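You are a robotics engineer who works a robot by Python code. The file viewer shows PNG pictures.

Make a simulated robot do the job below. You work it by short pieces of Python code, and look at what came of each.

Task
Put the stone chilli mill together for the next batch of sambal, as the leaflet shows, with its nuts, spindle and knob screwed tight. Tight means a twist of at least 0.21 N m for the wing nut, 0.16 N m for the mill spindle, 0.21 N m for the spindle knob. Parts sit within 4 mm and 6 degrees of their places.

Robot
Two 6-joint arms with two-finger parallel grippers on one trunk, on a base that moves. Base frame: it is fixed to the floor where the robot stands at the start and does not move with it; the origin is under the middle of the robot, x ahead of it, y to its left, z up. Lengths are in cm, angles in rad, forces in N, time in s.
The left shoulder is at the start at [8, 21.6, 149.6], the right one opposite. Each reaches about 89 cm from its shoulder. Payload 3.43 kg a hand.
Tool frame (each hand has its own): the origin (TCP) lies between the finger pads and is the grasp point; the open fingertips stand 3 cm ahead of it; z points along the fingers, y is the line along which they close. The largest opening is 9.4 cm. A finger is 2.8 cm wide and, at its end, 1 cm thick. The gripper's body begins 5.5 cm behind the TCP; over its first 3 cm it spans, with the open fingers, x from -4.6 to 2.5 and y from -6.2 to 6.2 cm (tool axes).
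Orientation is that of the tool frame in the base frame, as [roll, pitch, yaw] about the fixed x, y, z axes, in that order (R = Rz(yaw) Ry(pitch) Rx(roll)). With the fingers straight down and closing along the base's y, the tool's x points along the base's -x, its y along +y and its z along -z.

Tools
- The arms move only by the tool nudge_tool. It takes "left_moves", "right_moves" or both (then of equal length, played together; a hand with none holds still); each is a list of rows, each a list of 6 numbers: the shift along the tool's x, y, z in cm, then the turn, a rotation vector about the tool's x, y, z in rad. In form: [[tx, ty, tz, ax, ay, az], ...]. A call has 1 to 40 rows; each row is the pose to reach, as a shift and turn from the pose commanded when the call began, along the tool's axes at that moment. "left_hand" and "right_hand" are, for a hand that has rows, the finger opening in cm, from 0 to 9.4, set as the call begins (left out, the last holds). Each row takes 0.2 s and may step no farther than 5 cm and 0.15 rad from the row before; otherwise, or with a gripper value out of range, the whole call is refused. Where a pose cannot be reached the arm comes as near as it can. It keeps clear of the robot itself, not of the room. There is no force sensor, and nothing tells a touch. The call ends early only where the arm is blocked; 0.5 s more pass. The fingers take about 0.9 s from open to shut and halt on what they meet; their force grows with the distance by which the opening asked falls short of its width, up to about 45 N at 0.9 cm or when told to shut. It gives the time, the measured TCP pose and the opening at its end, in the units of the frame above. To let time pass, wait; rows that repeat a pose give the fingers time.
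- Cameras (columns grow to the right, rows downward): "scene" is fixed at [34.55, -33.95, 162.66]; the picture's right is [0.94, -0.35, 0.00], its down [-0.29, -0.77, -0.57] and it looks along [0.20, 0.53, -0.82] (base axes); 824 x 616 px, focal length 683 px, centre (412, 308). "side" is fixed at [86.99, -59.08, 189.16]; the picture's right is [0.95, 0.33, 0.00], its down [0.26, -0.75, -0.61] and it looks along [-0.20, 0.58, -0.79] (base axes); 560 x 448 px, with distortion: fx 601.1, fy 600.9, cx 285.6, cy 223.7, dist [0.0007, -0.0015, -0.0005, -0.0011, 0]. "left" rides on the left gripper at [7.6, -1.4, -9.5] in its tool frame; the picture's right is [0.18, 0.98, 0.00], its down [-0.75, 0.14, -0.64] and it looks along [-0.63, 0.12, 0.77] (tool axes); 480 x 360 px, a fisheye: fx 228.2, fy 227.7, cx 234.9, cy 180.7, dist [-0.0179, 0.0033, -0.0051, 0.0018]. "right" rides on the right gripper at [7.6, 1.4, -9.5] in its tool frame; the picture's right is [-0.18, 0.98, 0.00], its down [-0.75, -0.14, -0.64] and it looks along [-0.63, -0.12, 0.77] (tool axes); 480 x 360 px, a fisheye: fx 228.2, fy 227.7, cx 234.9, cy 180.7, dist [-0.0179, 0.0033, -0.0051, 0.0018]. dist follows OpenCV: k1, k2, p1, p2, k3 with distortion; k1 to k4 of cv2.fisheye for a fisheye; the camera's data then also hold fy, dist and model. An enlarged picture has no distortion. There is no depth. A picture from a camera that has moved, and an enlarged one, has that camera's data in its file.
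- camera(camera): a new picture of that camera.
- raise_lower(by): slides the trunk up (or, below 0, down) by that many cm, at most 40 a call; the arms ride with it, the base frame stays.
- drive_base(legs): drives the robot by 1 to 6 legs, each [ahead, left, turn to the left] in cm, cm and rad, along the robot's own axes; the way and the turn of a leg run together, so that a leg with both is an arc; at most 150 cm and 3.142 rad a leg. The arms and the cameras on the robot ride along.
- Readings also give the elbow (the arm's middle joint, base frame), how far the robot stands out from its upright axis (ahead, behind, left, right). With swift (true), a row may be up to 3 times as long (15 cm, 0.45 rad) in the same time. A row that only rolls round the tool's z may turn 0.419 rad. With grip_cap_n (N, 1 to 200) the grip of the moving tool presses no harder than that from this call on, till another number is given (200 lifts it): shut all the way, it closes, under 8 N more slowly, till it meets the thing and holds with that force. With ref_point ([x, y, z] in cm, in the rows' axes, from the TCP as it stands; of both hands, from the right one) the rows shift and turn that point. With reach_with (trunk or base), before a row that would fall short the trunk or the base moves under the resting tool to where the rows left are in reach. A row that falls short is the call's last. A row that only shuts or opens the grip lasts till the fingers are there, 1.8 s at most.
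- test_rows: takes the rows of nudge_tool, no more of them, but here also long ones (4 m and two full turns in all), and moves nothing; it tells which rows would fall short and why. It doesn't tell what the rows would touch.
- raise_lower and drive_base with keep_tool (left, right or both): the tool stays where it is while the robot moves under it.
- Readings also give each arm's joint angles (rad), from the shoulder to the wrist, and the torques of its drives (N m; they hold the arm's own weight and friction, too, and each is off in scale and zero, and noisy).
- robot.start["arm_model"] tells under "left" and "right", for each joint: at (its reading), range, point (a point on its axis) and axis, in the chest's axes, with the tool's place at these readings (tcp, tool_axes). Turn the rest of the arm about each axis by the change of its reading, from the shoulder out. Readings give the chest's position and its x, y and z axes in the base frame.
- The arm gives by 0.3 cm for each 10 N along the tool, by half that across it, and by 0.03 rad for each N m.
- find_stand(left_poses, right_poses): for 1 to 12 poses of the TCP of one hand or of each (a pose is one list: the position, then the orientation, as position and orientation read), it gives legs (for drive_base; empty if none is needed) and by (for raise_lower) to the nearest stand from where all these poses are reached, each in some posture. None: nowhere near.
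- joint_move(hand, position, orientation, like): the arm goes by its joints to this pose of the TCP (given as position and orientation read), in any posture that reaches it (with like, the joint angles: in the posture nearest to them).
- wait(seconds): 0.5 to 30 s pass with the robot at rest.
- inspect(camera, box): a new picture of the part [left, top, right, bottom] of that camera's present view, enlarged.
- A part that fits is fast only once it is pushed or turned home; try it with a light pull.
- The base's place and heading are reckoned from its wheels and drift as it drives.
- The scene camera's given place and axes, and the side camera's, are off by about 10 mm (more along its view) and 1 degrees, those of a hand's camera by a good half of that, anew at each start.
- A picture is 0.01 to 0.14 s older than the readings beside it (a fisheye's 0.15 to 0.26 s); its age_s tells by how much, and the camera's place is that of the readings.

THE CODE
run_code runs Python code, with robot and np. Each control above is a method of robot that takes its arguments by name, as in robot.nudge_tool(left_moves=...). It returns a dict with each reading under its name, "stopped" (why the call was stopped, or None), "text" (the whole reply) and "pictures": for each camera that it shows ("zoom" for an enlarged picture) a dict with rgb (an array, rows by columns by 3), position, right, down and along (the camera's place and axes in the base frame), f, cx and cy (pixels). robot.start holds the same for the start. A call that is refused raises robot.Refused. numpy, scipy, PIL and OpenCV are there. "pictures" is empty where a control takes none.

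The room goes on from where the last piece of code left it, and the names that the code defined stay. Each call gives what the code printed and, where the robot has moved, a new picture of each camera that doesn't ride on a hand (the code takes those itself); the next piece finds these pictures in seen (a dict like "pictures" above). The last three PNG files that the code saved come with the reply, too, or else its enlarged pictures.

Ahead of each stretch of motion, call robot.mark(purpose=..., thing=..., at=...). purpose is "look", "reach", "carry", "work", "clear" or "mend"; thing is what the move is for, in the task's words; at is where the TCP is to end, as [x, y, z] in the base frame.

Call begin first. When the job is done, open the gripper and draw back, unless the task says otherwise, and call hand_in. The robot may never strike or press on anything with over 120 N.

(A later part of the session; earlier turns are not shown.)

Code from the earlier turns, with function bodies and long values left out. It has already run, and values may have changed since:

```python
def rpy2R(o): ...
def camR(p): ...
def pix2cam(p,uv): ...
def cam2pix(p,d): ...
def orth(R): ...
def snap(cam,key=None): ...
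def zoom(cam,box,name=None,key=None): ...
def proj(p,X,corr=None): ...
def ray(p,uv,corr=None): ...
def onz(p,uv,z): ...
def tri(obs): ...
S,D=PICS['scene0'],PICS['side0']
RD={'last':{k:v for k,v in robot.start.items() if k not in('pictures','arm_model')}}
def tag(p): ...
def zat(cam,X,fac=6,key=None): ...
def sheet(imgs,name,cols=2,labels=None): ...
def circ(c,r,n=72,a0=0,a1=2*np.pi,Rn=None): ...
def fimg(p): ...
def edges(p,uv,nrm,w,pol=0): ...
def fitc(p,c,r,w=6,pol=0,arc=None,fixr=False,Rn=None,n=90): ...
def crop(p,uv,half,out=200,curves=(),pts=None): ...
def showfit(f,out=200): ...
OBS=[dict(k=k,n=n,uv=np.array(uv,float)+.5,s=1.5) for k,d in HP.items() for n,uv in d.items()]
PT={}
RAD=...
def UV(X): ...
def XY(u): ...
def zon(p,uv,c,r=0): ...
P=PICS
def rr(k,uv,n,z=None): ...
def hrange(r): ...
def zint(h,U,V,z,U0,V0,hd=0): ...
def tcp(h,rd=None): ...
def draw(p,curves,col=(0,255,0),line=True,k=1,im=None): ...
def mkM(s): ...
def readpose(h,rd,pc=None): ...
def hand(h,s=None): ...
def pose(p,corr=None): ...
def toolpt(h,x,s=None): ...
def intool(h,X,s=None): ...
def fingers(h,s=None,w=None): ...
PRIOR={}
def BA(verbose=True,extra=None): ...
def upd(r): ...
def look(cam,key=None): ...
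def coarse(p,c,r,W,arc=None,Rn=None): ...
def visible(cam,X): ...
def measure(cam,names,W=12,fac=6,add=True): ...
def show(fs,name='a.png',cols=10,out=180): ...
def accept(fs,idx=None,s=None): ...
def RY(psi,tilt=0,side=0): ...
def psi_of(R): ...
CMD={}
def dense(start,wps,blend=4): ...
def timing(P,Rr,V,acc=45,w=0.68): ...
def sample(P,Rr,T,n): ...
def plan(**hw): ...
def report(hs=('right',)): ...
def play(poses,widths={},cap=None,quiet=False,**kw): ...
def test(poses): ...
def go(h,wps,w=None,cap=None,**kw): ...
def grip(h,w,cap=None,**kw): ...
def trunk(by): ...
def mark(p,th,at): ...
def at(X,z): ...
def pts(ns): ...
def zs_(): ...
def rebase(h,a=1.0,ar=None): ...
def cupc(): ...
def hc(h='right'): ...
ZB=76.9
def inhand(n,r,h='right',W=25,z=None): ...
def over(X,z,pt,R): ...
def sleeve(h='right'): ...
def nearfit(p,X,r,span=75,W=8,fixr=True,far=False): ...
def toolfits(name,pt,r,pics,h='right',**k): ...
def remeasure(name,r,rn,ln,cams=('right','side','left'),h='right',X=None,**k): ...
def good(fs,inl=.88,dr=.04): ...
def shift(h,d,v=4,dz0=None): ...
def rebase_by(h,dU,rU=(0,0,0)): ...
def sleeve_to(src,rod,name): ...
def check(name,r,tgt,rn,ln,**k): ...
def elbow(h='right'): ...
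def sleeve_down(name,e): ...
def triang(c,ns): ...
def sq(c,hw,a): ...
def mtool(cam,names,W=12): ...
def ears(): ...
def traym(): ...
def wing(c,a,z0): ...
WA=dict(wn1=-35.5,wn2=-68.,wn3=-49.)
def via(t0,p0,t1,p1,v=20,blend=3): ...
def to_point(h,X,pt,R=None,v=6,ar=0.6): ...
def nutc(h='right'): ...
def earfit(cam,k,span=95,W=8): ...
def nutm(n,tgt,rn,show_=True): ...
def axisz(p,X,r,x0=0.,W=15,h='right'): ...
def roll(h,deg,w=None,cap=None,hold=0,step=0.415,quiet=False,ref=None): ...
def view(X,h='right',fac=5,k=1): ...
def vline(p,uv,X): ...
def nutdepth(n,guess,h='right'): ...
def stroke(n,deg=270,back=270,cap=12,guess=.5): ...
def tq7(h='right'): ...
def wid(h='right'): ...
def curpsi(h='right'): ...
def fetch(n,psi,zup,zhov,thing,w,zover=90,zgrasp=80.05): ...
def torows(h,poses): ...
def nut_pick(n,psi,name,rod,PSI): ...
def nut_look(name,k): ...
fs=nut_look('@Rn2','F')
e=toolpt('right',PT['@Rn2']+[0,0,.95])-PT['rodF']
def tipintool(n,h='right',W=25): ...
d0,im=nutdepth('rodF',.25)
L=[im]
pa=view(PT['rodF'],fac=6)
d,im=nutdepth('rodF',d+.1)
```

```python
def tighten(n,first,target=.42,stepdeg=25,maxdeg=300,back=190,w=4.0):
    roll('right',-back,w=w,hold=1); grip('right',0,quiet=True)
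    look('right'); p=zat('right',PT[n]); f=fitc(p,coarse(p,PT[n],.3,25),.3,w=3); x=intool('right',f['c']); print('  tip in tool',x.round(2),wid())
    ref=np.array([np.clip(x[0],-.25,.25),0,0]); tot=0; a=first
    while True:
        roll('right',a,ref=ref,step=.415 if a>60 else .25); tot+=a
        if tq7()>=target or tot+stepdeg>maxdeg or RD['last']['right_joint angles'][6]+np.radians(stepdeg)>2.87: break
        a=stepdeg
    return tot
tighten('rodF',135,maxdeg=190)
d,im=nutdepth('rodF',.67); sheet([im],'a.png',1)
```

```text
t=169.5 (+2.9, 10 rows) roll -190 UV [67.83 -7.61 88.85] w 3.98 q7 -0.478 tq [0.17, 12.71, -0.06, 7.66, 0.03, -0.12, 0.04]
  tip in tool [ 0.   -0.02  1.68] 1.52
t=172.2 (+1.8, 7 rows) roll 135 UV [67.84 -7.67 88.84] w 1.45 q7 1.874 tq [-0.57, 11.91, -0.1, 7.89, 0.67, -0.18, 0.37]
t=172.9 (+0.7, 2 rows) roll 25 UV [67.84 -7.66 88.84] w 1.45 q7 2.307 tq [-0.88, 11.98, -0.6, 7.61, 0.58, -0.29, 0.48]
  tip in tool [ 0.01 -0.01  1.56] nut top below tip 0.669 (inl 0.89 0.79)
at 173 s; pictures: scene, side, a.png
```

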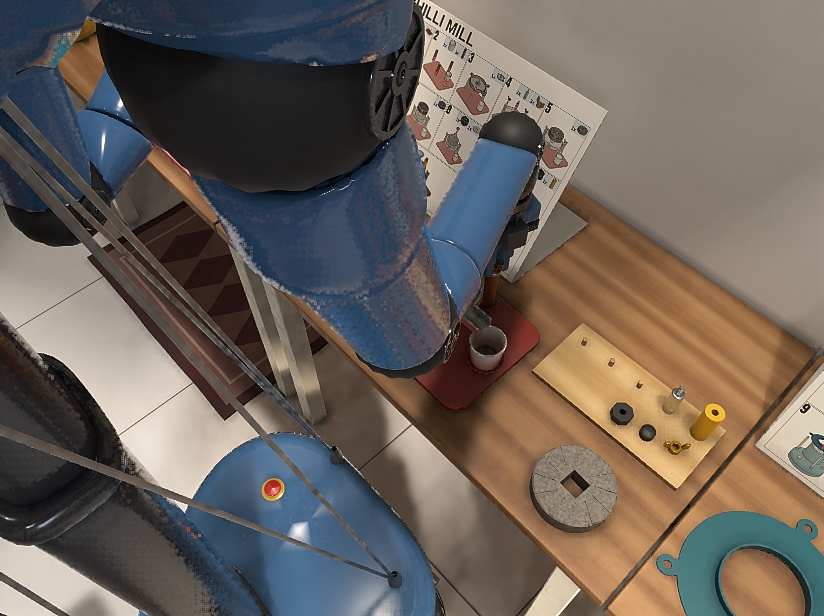

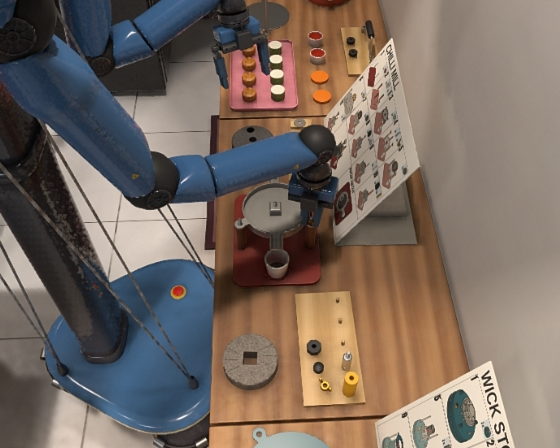

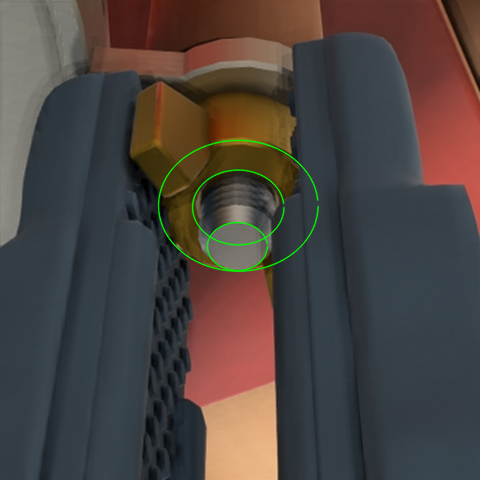

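```python
def fetch(n,psi,zup,zhov,thing,w,zover=90,zgrasp=80.05,late=20,off=(.05,0,0.03)):
    t=CMD['right'][0]; p0=curpsi(); g=at(PT[n],zhov)+XY(off); mark('reach',thing,at(g,zgrasp))
    sg=np.sign(psi-p0); pe=psi-sg*min(late,abs(psi-p0)*.2)
    wp=[(at(t,zup),CMD['right'][1],16,1.5)]+via(at(t,zup),p0,at(g,zover),pe,blend=2)+[(g,RY(psi),10)]
    ps=plan(right=wp); tx=test(ps); assert 'short' not in tx,tx; play(ps,{'right':w})
print(UV(tri([(S,(756,443)),(D,(375,417))])[0]))
mark('clear','wing nut',CMD['right'][0]+[0,0,4]); grip('right',3.4)
ps3=WA['wn3']+180
fetch('wn3',ps3,93,83,'wing nut',None,zover=90,late=3)
fs=measure('right',['wn3','yel','knob'],W=25)+measure('left',['rodF','uc','small','feed','stud2'],W=10); show(fs,cols=9)
look('side'); look('scene'); sheet([crop(p,proj(p,at(PT['rodF'],86.2))[0],p['f']/np.linalg.norm(pose(p)[1]-PT['rodF'])*2.3,400) for p in(zat('left',PT['rodF']),zat('side',PT['rodF']),zat('scene',PT['rodF']))],'b.png',3)
```

```text
[ 77.239 -48.633  77.705]
t=173.8 right UV [67.83 -7.57 88.81] psi -109.0 err [-0.03  0.06 -0.04] [ 1. -1. -1.] w 3.35 q [-0.424, 0.206, 0.0, 1.309, 0.0, -1.515, 2.318] tq [0.23, 12.8, -0.13, 7.05, -0.11, -0.06, 0.06] chest 149.5
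t=181.5 right UV [ 68.6  -41.92  83.06] psi 131.1 err [ 0.02 -0.11  0.03] [3. 6. 2.] w 3.35 q [0.398, 0.283, 0.0, 1.012, 0.0, -1.3, -2.697] tq [0.17, 12.51, -0.08, 6.8, -0.05, -0.11, 0.13] chest 149.5
at 182 s; pictures: scene, side, a.png, b.png
```

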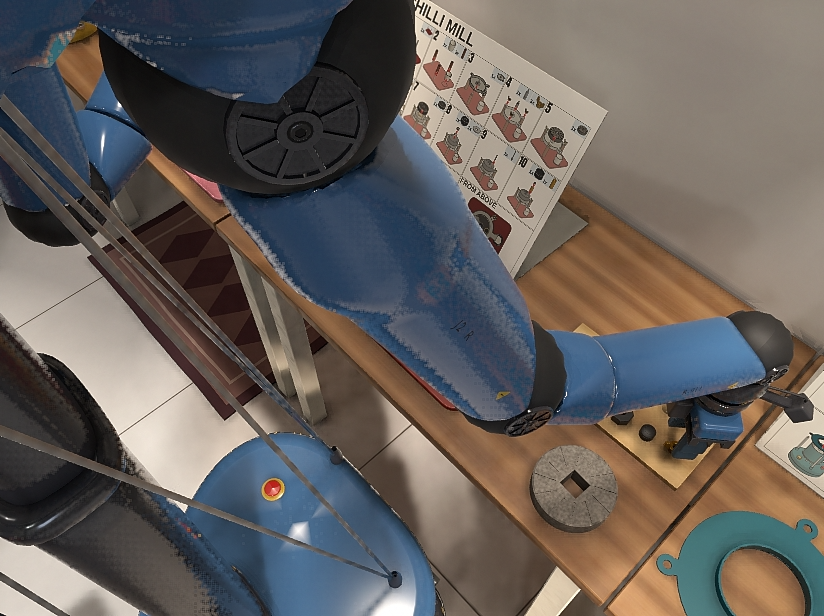

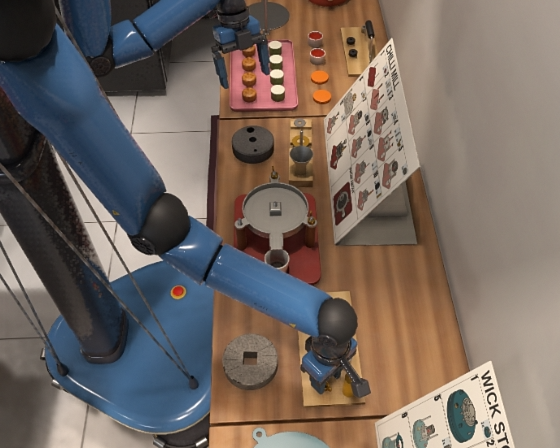

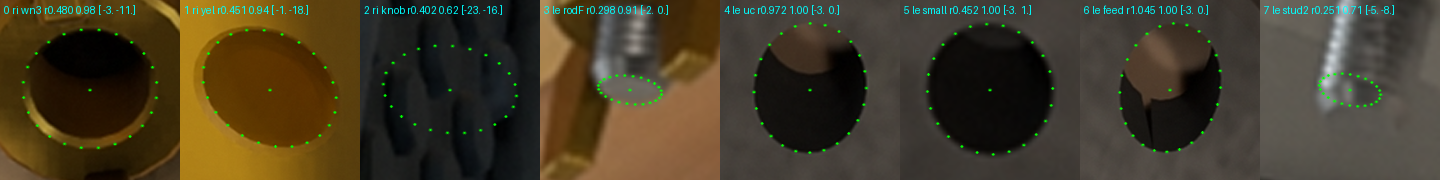

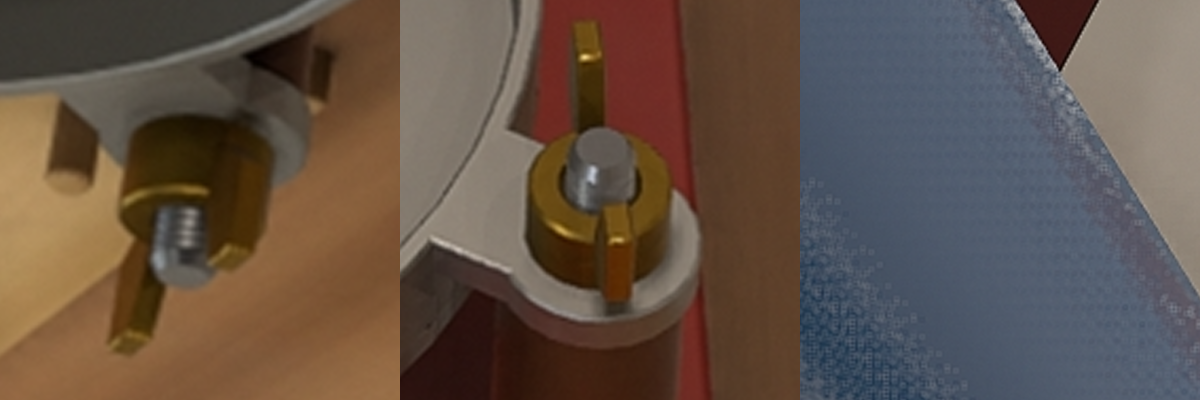

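```python
accept(fs,[0,1,3,4,5,6]); BA(False); hc(); print(intool('right',PT['wn3']))
f=nut_pick('wn3',ps3,'@Rn3','rodN',199.5)
fs=nut_look('@Rn3','N')
```

```text
hand-cmd right [-0.035  0.008  0.096] [2.1 4.4 3. ]
[ 0.035 -0.002  5.256]
t=182.7 right UV [ 68.45 -41.82  79.93] psi 131.0 err [-0.13  0.   -0.04] [4. 6. 3.] w 3.35 q [0.4, 0.342, 0.0, 0.815, 0.0, -1.159, -2.698] tq [0.41, 12.97, -0.38, 6.27, -0.05, -0.07, 0.1] chest 149.5
t=183.7 right UV [ 68.45 -41.82  79.93] psi 131.0 err [-0.13  0.   -0.04] [4. 6. 3.] w 1.56 q [0.401, 0.34, 0.0, 0.817, 0.002, -1.159, -2.698] tq [0.07, 12.79, -0.2, 5.74, -0.21, 0.06, 0.1] chest 149.5
in tool [ 0.06  -0.017  2.048] r 0.482 inl 0.79
t=187.5 right UV [52.35 -7.49 90.63] psi -160.8 err [ 0.04  0.07 -0.03] [ 0.  7. -5.] w 1.56 q [-0.635, -0.178, 0.0, 1.803, 0.005, -1.628, -2.85] tq [-0.03, 5.32, -0.11, 7.72, -0.05, -0.06, 0.14] chest 149.5
at 188 s; pictures: scene, side, a.png, b.png
```

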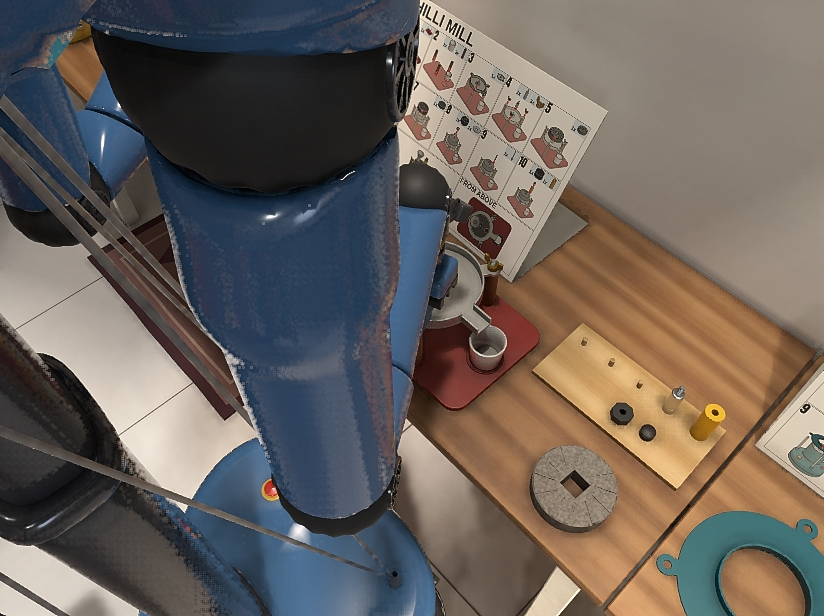

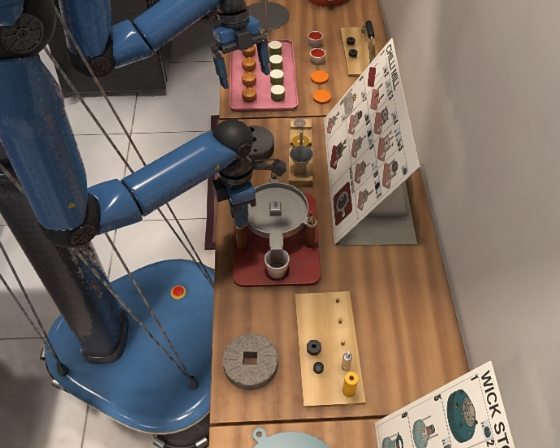

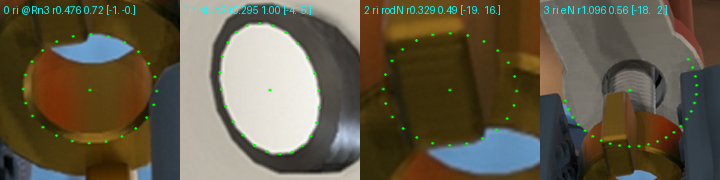

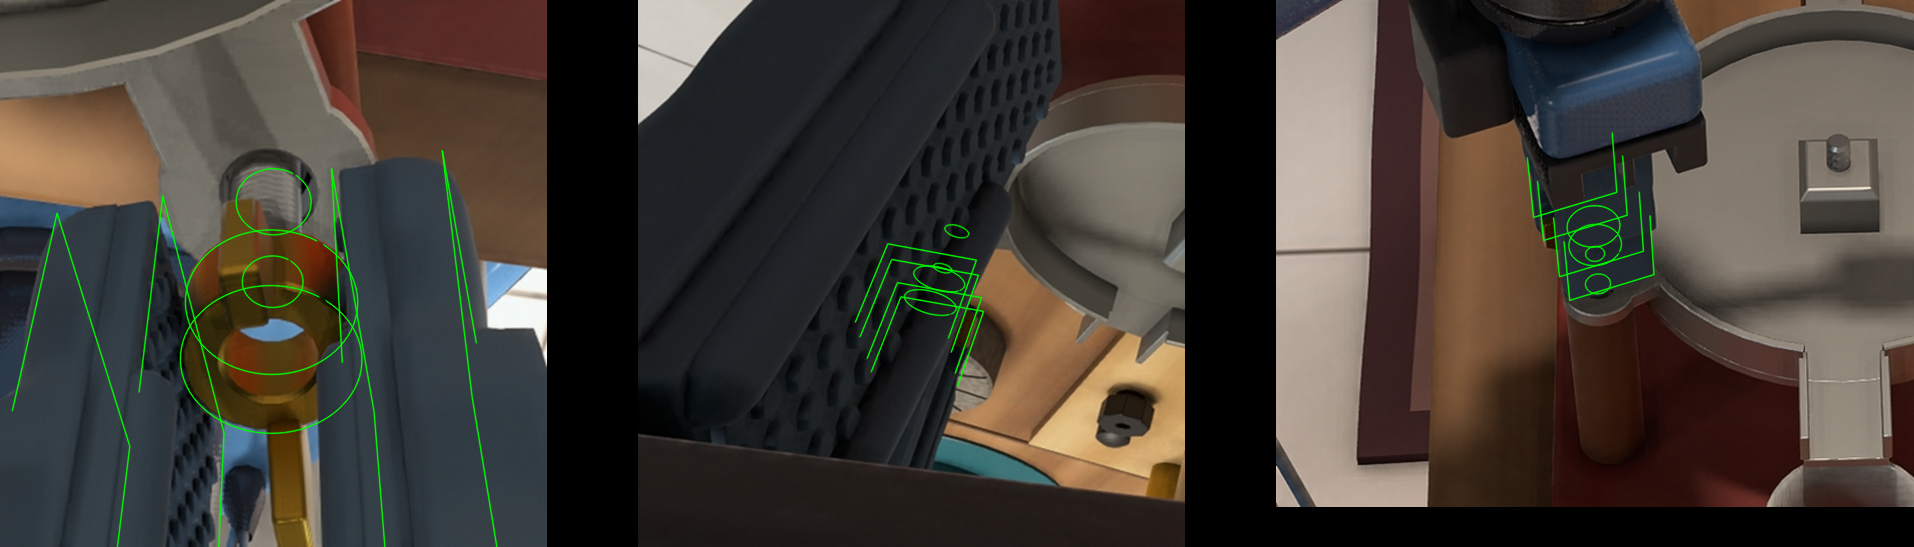

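```python
p=zat('right',PT['eN']); f=nearfit(p,PT['eN'],.535,span=100,W=12); f['n']='eN'; show([f],out=300)
accept(fs,[1]); accept(fs,[0],s=1.5); accept([f],s=1.5); BA(False); hc()
e=toolpt('right',PT['@Rn3']+[0,0,.95])-PT['rodN']; print(PT['@Rn3'],UV(e),[(o['n'],round(o['e'],1)) for o in OBS[-3:]])
assert np.hypot(e[0],e[1])<.3 and f['inl']>.6
shift('right',[-e[0],-e[1],-e[2]-.55],2,-.2)
sheet([tipintool('rodN')],'b.png',1)
```

```text
hand-cmd right [ 0.07   0.046 -0.035] [ 2.1  5.2 -3.5]
[ 0.062 -0.021  2.049] [ 0.078 -0.048  0.461] [('stud2', 0.1), ('@Rn3', 0.1), ('eN', 0.8)]
t=188.6 right UV [52.22 -7.55 89.74] psi -160.8 err [-0.02 -0.04  0.09] [ 4.  3. -5.] w 1.56 q [-0.639, -0.182, 0.0, 1.775, 0.005, -1.593, -2.847] tq [0.36, 5.15, -0.34, 6.75, -0.11, -0.63, 0.02] chest 149.5
  tip in tool [ 0.1  -0.04  2.57] 0.67
at 189 s; pictures: scene, side, a.png, b.png
```

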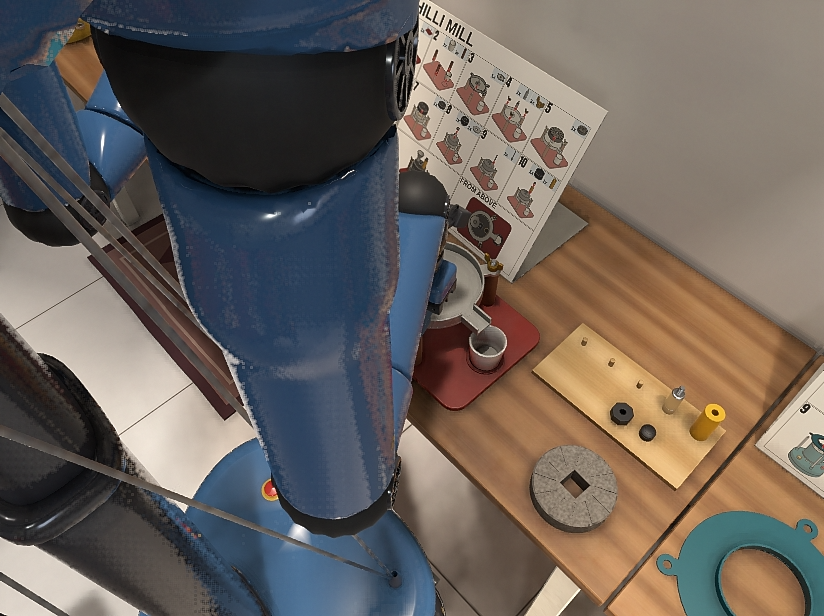

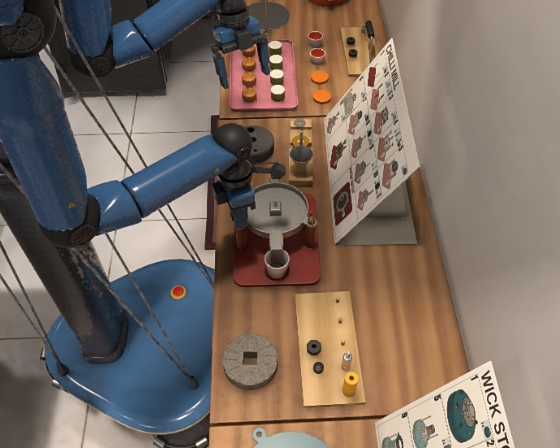

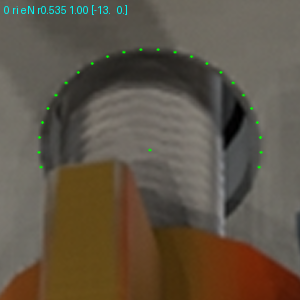

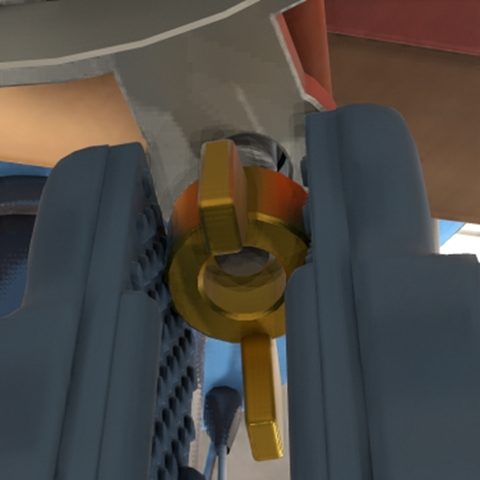

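```python
shift('right',XY([-.03,-.02,-.78]),2)
d0,im=nutdepth('rodN',.25); L=[im]
assert .12<d0<.35
mark('work','wing nut',CMD['right'][0])
roll('right',326); d,im=nutdepth('rodN',d0+.11); L.append(im)
assert d-d0>.05
def regrip(n,back=326,w=4.4):
    roll('right',-back,w=w,hold=1); grip('right',0,quiet=True)
    look('right'); p=zat('right',PT[n]); f=fitc(p,coarse(p,PT[n],.3,25),.3,w=3); x=intool('right',f['c']); print('  regrip: tip in tool',x.round(2),wid()); return x
x=regrip('rodN'); assert x[2]>1.42
roll('right',326,ref=np.array([x[0]*.7,0,0])); d,im=nutdepth('rodN',d+.115); L.append(im)
sheet(L,'a.png',3)
```

```text
t=189.3 right UV [52.27 -7.36 89.08] psi -160.8 err [0.07 0.17 0.21] [ 1.  2. -5.] w 1.56 q [-0.642, -0.175, 0.0, 1.747, 0.002, -1.574, -2.843] tq [-1.14, 4.55, -0.21, 5.39, 0.67, 0.05, 0.16] chest 149.51
  tip in tool [ 0.15 -0.01  1.85] nut top below tip 0.131 (inl 0.96 0.84)
t=192.7 (+3.4, 15 rows) roll 326 UV [52.32 -7.53 88.93] w 1.56 q7 2.841 tq [-0.88, 3.49, -0.22, 6.81, 0.22, -0.52, 0.12]
  tip in tool [ 0.04 -0.02  1.74] nut top below tip 0.339 (inl 0.93 0.64)
t=197.4 (+4.7, 16 rows) roll -326 UV [52.16 -7.46 88.97] w 4.36 q7 -2.847 tq [-0.3, 6.75, -0.07, 7.11, -0.16, -0.17, 0.16]
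  regrip: tip in tool [ 0.17 -0.02  1.75] 1.48
t=201.8 (+3.5, 15 rows) roll 326 UV [52.21 -7.58 88.84] w 1.48 q7 2.847 tq [-0.37, 6.7, -0.23, 7.59, 0.52, -0.37, 0.12]
  tip in tool [ 0.14 -0.03  1.69] nut top below tip 0.504 (inl 0.98 0.72)
at 202 s; pictures: scene, side, a.png
```

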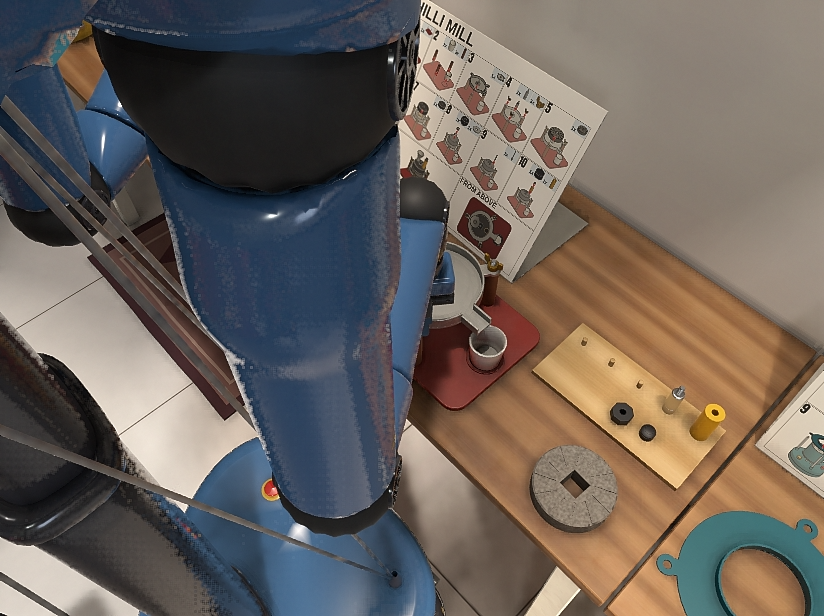

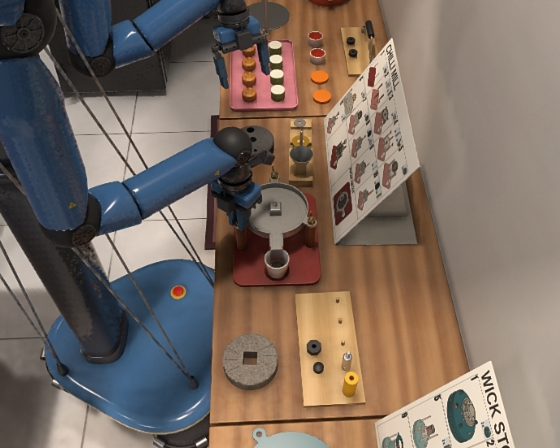

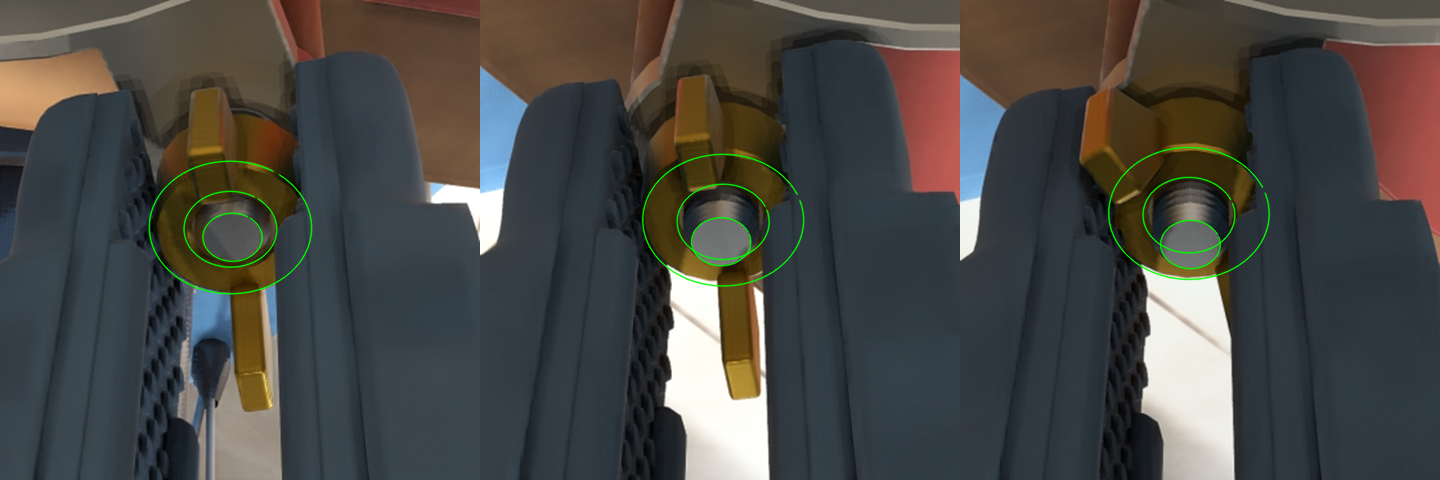

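```python
x=regrip('rodN'); assert x[2]>1.42
roll('right',326,ref=np.array([x[0]*.7,0,0])); d,im=nutdepth('rodN',d+.11); L=[im]
assert tq7()<.35
tighten('rodN',150,maxdeg=190)
d,im=nutdepth('rodN',.67); sheet(L+[im],'a.png',2)
```

```text
t=205.9 (+4.1, 16 rows) roll -326 UV [52.22 -7.61 88.91] w 4.38 q7 -2.855 tq [0.14, 5.62, -0.14, 7.14, -0.11, -0.18, 0.07]
  regrip: tip in tool [ 0.18 -0.02  1.64] 1.5
t=210.2 (+3.6, 15 rows) roll 326 UV [52.16 -7.63 88.86] w 1.46 q7 2.841 tq [0.26, 7.82, -0.32, 9.74, -0.35, -0.05, 0.14]
  tip in tool [ 0.16 -0.02  1.58] nut top below tip 0.608 (inl 0.78 0.74)
t=213.2 (+3.0, 10 rows) roll -190 UV [52.25 -7.56 88.95] w 3.95 q7 -0.483 tq [-0.04, 6.49, 0.06, 6.99, -0.06, -0.11, 0.13]
  tip in tool [-0.13 -0.01  1.69] 1.52
t=216.1 (+2.0, 8 rows) roll 150 UV [52.34 -7.28 88.89] w 1.5 q7 2.147 tq [-0.68, 6.39, -0.23, 8.64, 0.48, 0.31, 0.46]
  tip in tool [-0.11 -0.01  1.67] nut top below tip 0.690 (inl 0.83 0.84)
at 216 s; pictures: scene, side, a.png
```

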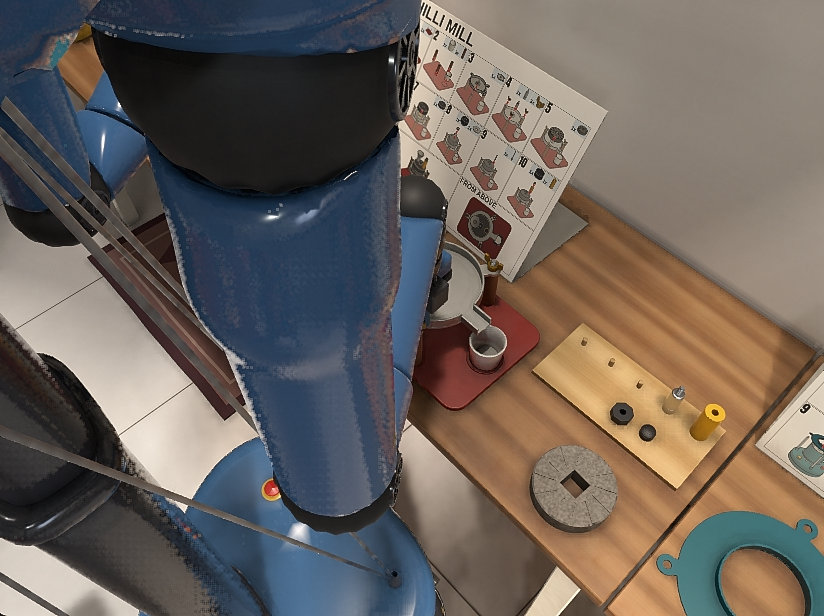

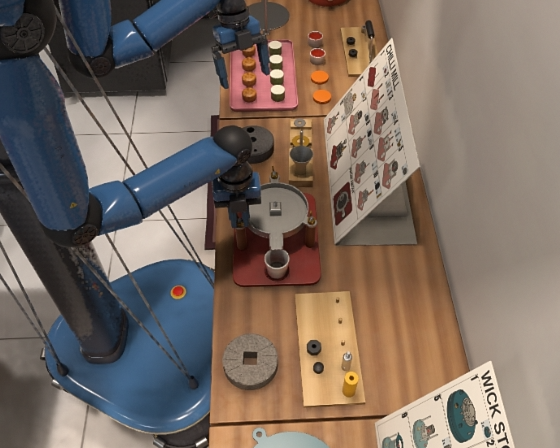

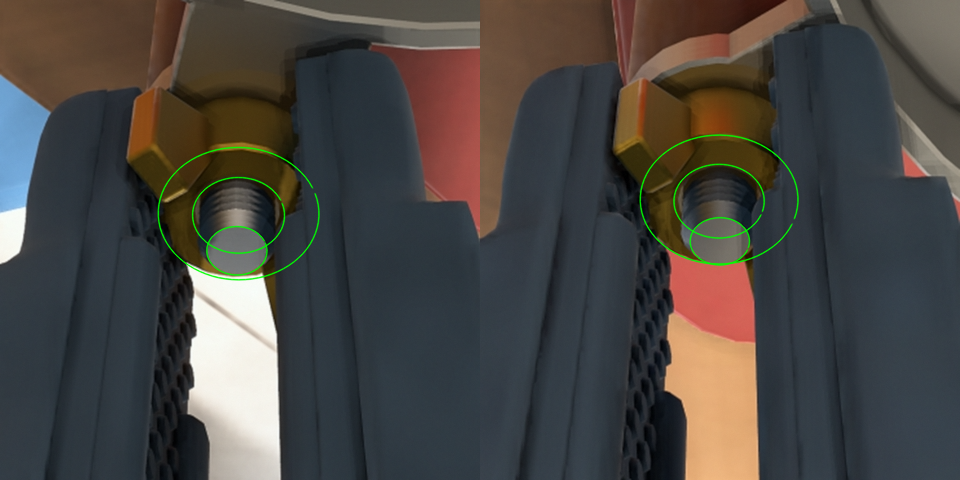

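```python
mark('clear','wing nut',CMD['right'][0]+[0,0,4]); grip('right',3.4)
pss=112.
fetch('spt',pss,93,87.5,'mill spindle',None,zover=92,zgrasp=81.2,late=10)
fs=measure('right',['spt','yel','knob'],W=25)+measure('left',['rodF','uc','small','feed','stud2'],W=10)+measure('side',['stud2','rodN','rodF'],W=6); show(fs,cols=10)
c=PT['spt']; cs=[circ(at(c,z),.89) for z in(76.9,78.1,81.45)]+[circ(c,.3)]
sheet([draw(P['scene_yel'],cs),draw(zat('right',at(c,80),4),cs,k=1.28)],'b.png',2)
```

```text
t=217.0 right UV [52.22 -7.33 88.97] psi -86.6 err [-0.12  0.07  0.1 ] [-1.  1. -1.] w 3.38 q [-0.649, -0.173, 0.0, 1.74, 0.0, -1.569, 2.15] tq [0.69, 6.58, -0.09, 7.05, 0.07, -0.13, 0.02] chest 149.43
t=223.4 right UV [ 72.88 -37.58  87.44] psi 112.0 err [-0.24  0.17 -0.09] [ 1.  3. -1.] w 3.38 q [0.276, 0.328, 0.0, 1.091, -0.002, -1.422, -2.239] tq [-0.49, 13.67, -0.19, 7.28, -0.15, -0.13, 0.12] chest 149.43
at 223 s; pictures: scene, side, a.png, b.png
```

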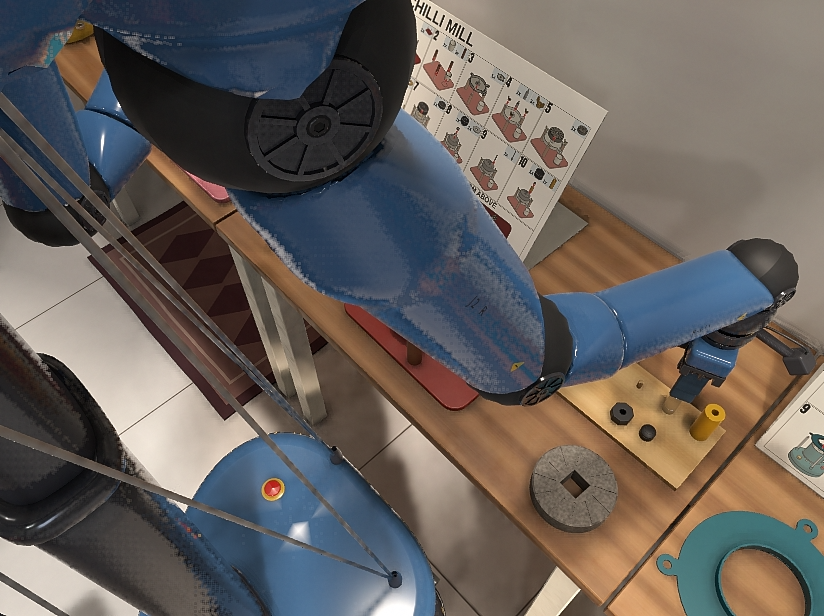

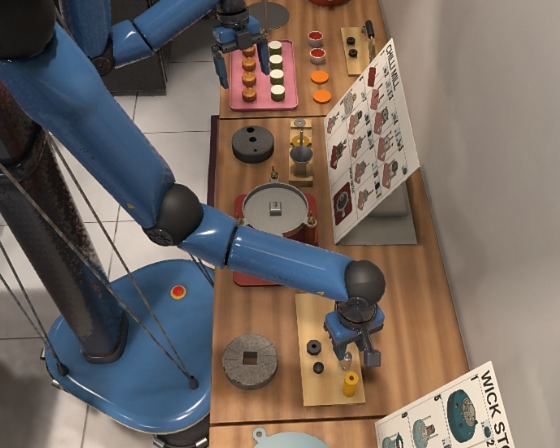

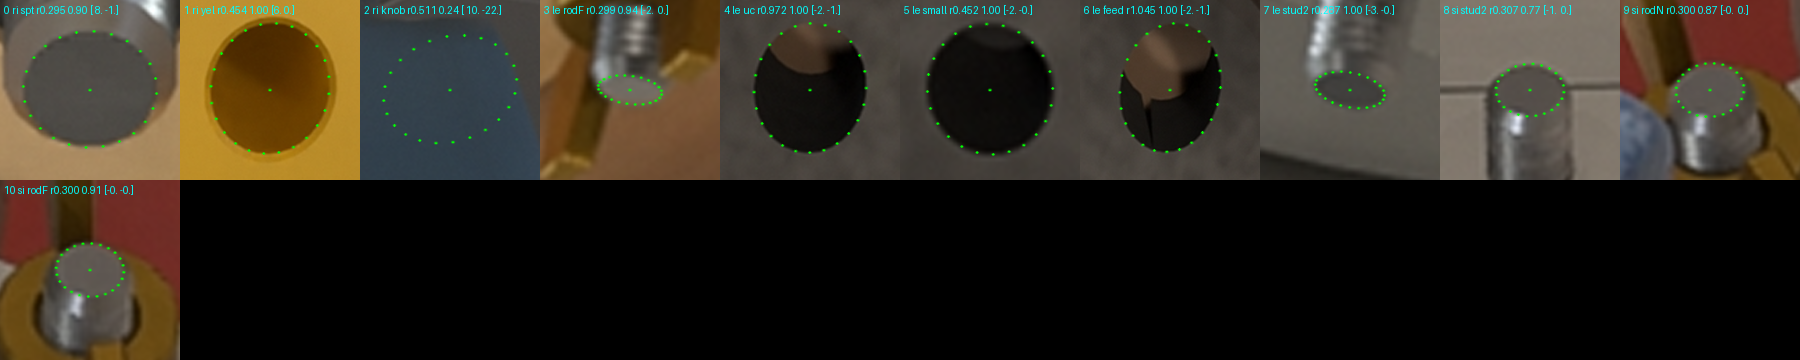

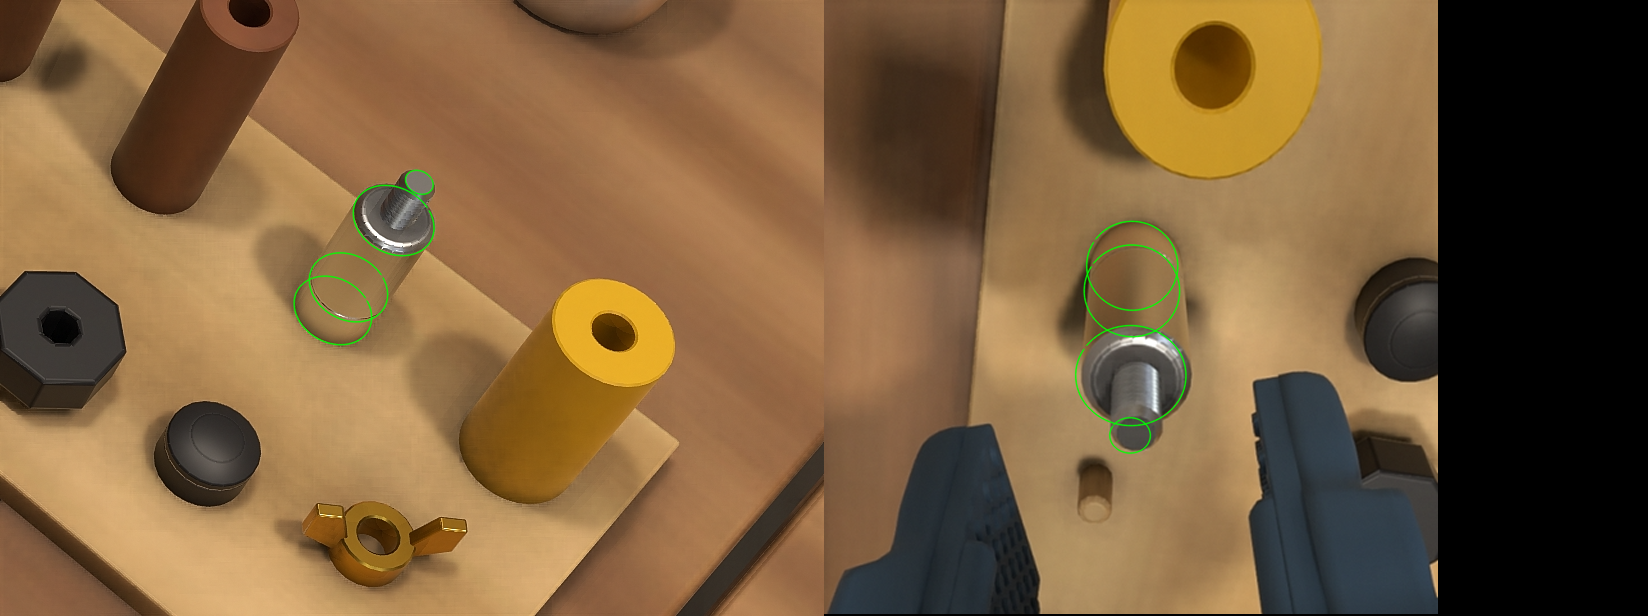

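```python
accept(fs,[0,1,3,4,5,6,7,8,9,10]); BA(False); hc(); print(intool('right',PT['spt']),PT['spt'])
go('right',[to_point('right',PT['spt'],[0,0,-2.0],RY(pss),v=8)]); grip('right',0)
f=inhand('spt',.3); LSP=PT['spt'][2]-ZB
PT['@Rst']=intool('right',f['c']); RAD['@Rst']=.3; PRIOR['@Rst']=(PT['@Rst'].copy(),.05)
PT['@Rsb']=intool('right',at(f['c'],ZB+.03)); PRIOR['@Rsb']=(PT['@Rsb'].copy(),.07)
PSI=198.; g=over(PT['stud2'],87.15+.45,PT['@Rsb'],RY(PSI))+XY([-.02,-.06,.03]); t=CMD['right'][0]
mark('carry','mill spindle',g)
wp=[(at(t,95),RY(pss+12),18,4),(at(g,95),RY(PSI-3),20,2),(g,RY(PSI),6)]
ps=plan(right=wp); tx=test(ps); assert 'short' not in tx,tx; play(ps)
e,pp=check('@Rsb',.89,PT['stud2'],['rodF','rodL','rodN','small','uc'],['uc','small','feed','rodL'])
sheet([draw(p,[circ(toolpt('right',PT['@Rsb']),.89),circ(PT['stud2'],.3),circ(at(PT['stud2'],85.96),.4)],k=1.1) for p in pp],'b.png',3)
```

```text
hand-cmd right [-0.141  0.143 -0.074] [0.3 3.5 0.6]
[ 0.171 -0.031  4.185] [81.86  -7.857 83.271]
t=225.0 right UV [ 72.9  -37.84  81.36] psi 111.9 err [-0.29  0.06  0.02] [-0.  3. -2.] w 3.38 q [0.279, 0.435, 0.0, 0.717, -0.002, -1.152, -2.241] tq [-0.42, 14.98, -0.12, 6.42, -0.07, -0.1, 0.09] chest 149.43
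t=225.8 right UV [ 72.91 -37.83  81.33] psi 111.9 err [-0.29  0.07 -0.01] [-0.  3. -2.] w 1.72 q [0.279, 0.435, 0.0, 0.714, -0.002, -1.15, -2.241] tq [0.33, 15.53, -0.15, 6.46, -0.08, -0.12, 0.0] chest 149.43
in tool [-0.011 -0.012 -1.967] r 0.295 inl 0.94
t=230.2 right UV [60.04 -3.04 91.99] psi -162.1 err [-0.18  0.06 -0.01] [ 2.  4. -3.] w 1.68 q [-0.611, 0.065, 0.0, 1.588, 0.003, -1.653, -2.85] tq [0.1, 10.28, -0.24, 7.92, -0.12, -0.07, 0.13] chest 149.43
hand-cmd right [-0.001  0.028  0.002] [ 2.7  1.2 -2.8]
held [-0.019 -0.028  4.391] offset UV [-0.036 -0.013  0.485]
at 230 s; pictures: scene, side, a.png, b.png
```

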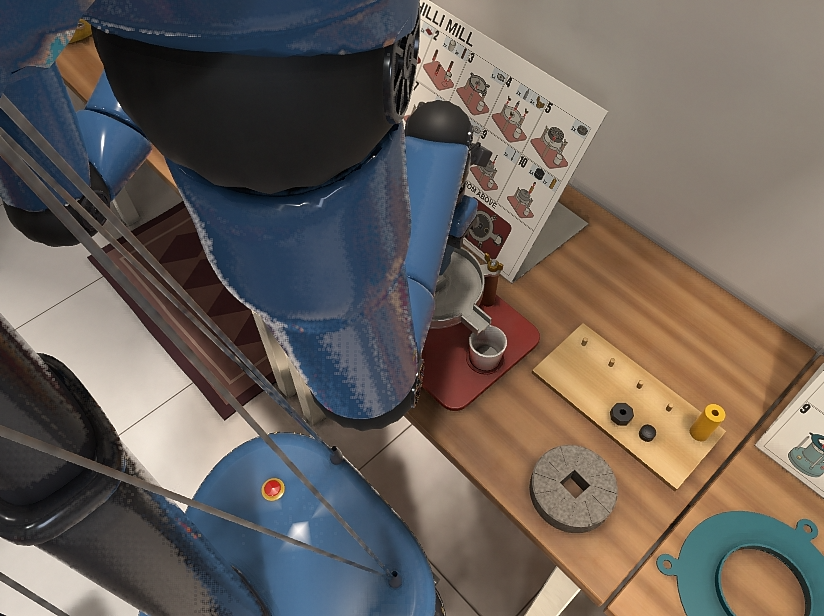

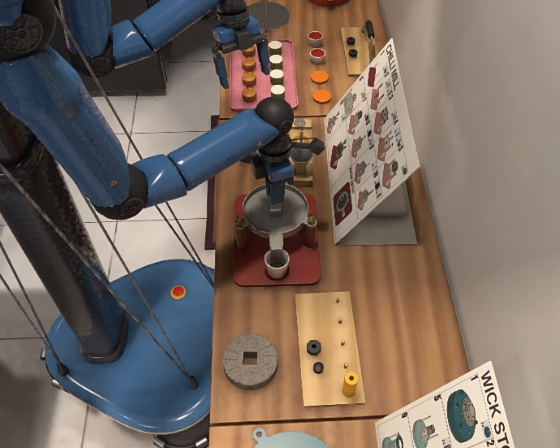

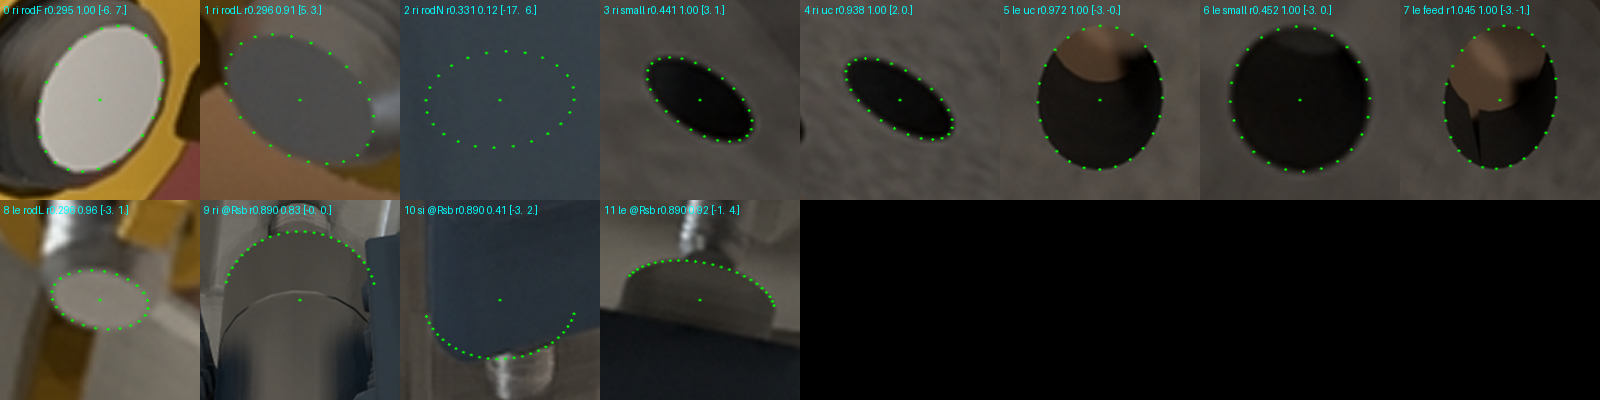

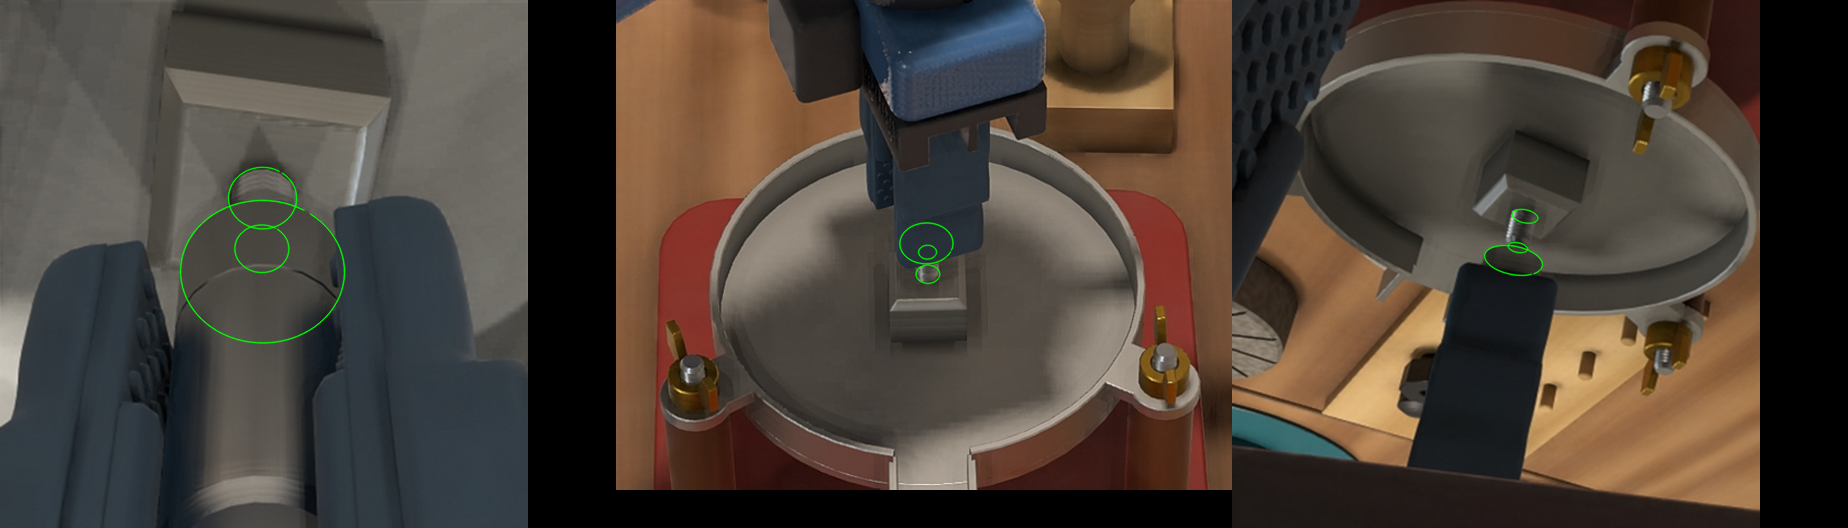

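```python
def spdepth(cams=('right',)):
    fs=mtool('right',['@Rst'],W=10)+measure('right',['rodF','rodL','rodN'],W=18)
    accept(fs,[i for i in good(fs,.85,.015) if fs[i]['n']!='@Rst']); BA(False)
    X=fs[0]['c']; Xt=intool('right',onz(fs[0]['p'],fs[0]['uv'],toolpt('right',PT['@Rst'])[2]))
    e=toolpt('right',PT['@Rsb'])-PT['stud2']; print('  spindle bottom - stud tip',UV(e),'top in tool',Xt,[(f['n'],round(f['inl'],2)) for f in fs]); return e
shift('right',[-.6*e[0],-.6*e[1],-e[2]-.55],2,-.2); e=spdepth()
if elbow()>6: shift('right',[-.5*e[0],-.5*e[1],-.45],1.5); e=spdepth()
look('left'); sheet([zat('right',at(PT['stud2'],86.5)),zat('left',at(PT['stud2'],86.5))],'a.png',2)
```

```text
t=231.1 right UV [60.11 -3.12 91.02] psi -162.1 err [-0.13 -0.02  0.05] [ 2.  4. -3.] w 1.68 q [-0.611, 0.066, 0.0, 1.557, 0.003, -1.623, -2.85] tq [0.23, 10.74, -0.15, 7.31, -0.09, -0.1, 0.15] chest 149.43
  spindle bottom - stud tip [-0.056 -0.048 -0.362] top in tool [-0.013 -0.01  -1.967] [('@Rst', np.float64(0.9)), ('rodF', np.float64(1.0)), ('rodL', np.float64(0.92)), ('rodN', np.float64(0.53))]
t=231.8 right UV [60.14 -3.03 90.77] psi -162.1 err [-0.13  0.04  0.25] [-0.  3. -3.] w 1.68 q [-0.611, 0.07, 0.0, 1.541, 0.002, -1.614, -2.85] tq [-0.61, 9.36, -0.59, 6.24, -0.1, 0.1, 0.11] chest 149.44
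  spindle bottom - stud tip [-0.028  0.016 -0.798] top in tool [-0.018 -0.018 -1.966] [('@Rst', np.float64(0.91)), ('rodF', np.float64(1.0)), ('rodL', np.float64(0.94)), ('rodN', np.float64(0.59))]
at 232 s; pictures: scene, side, a.png
```

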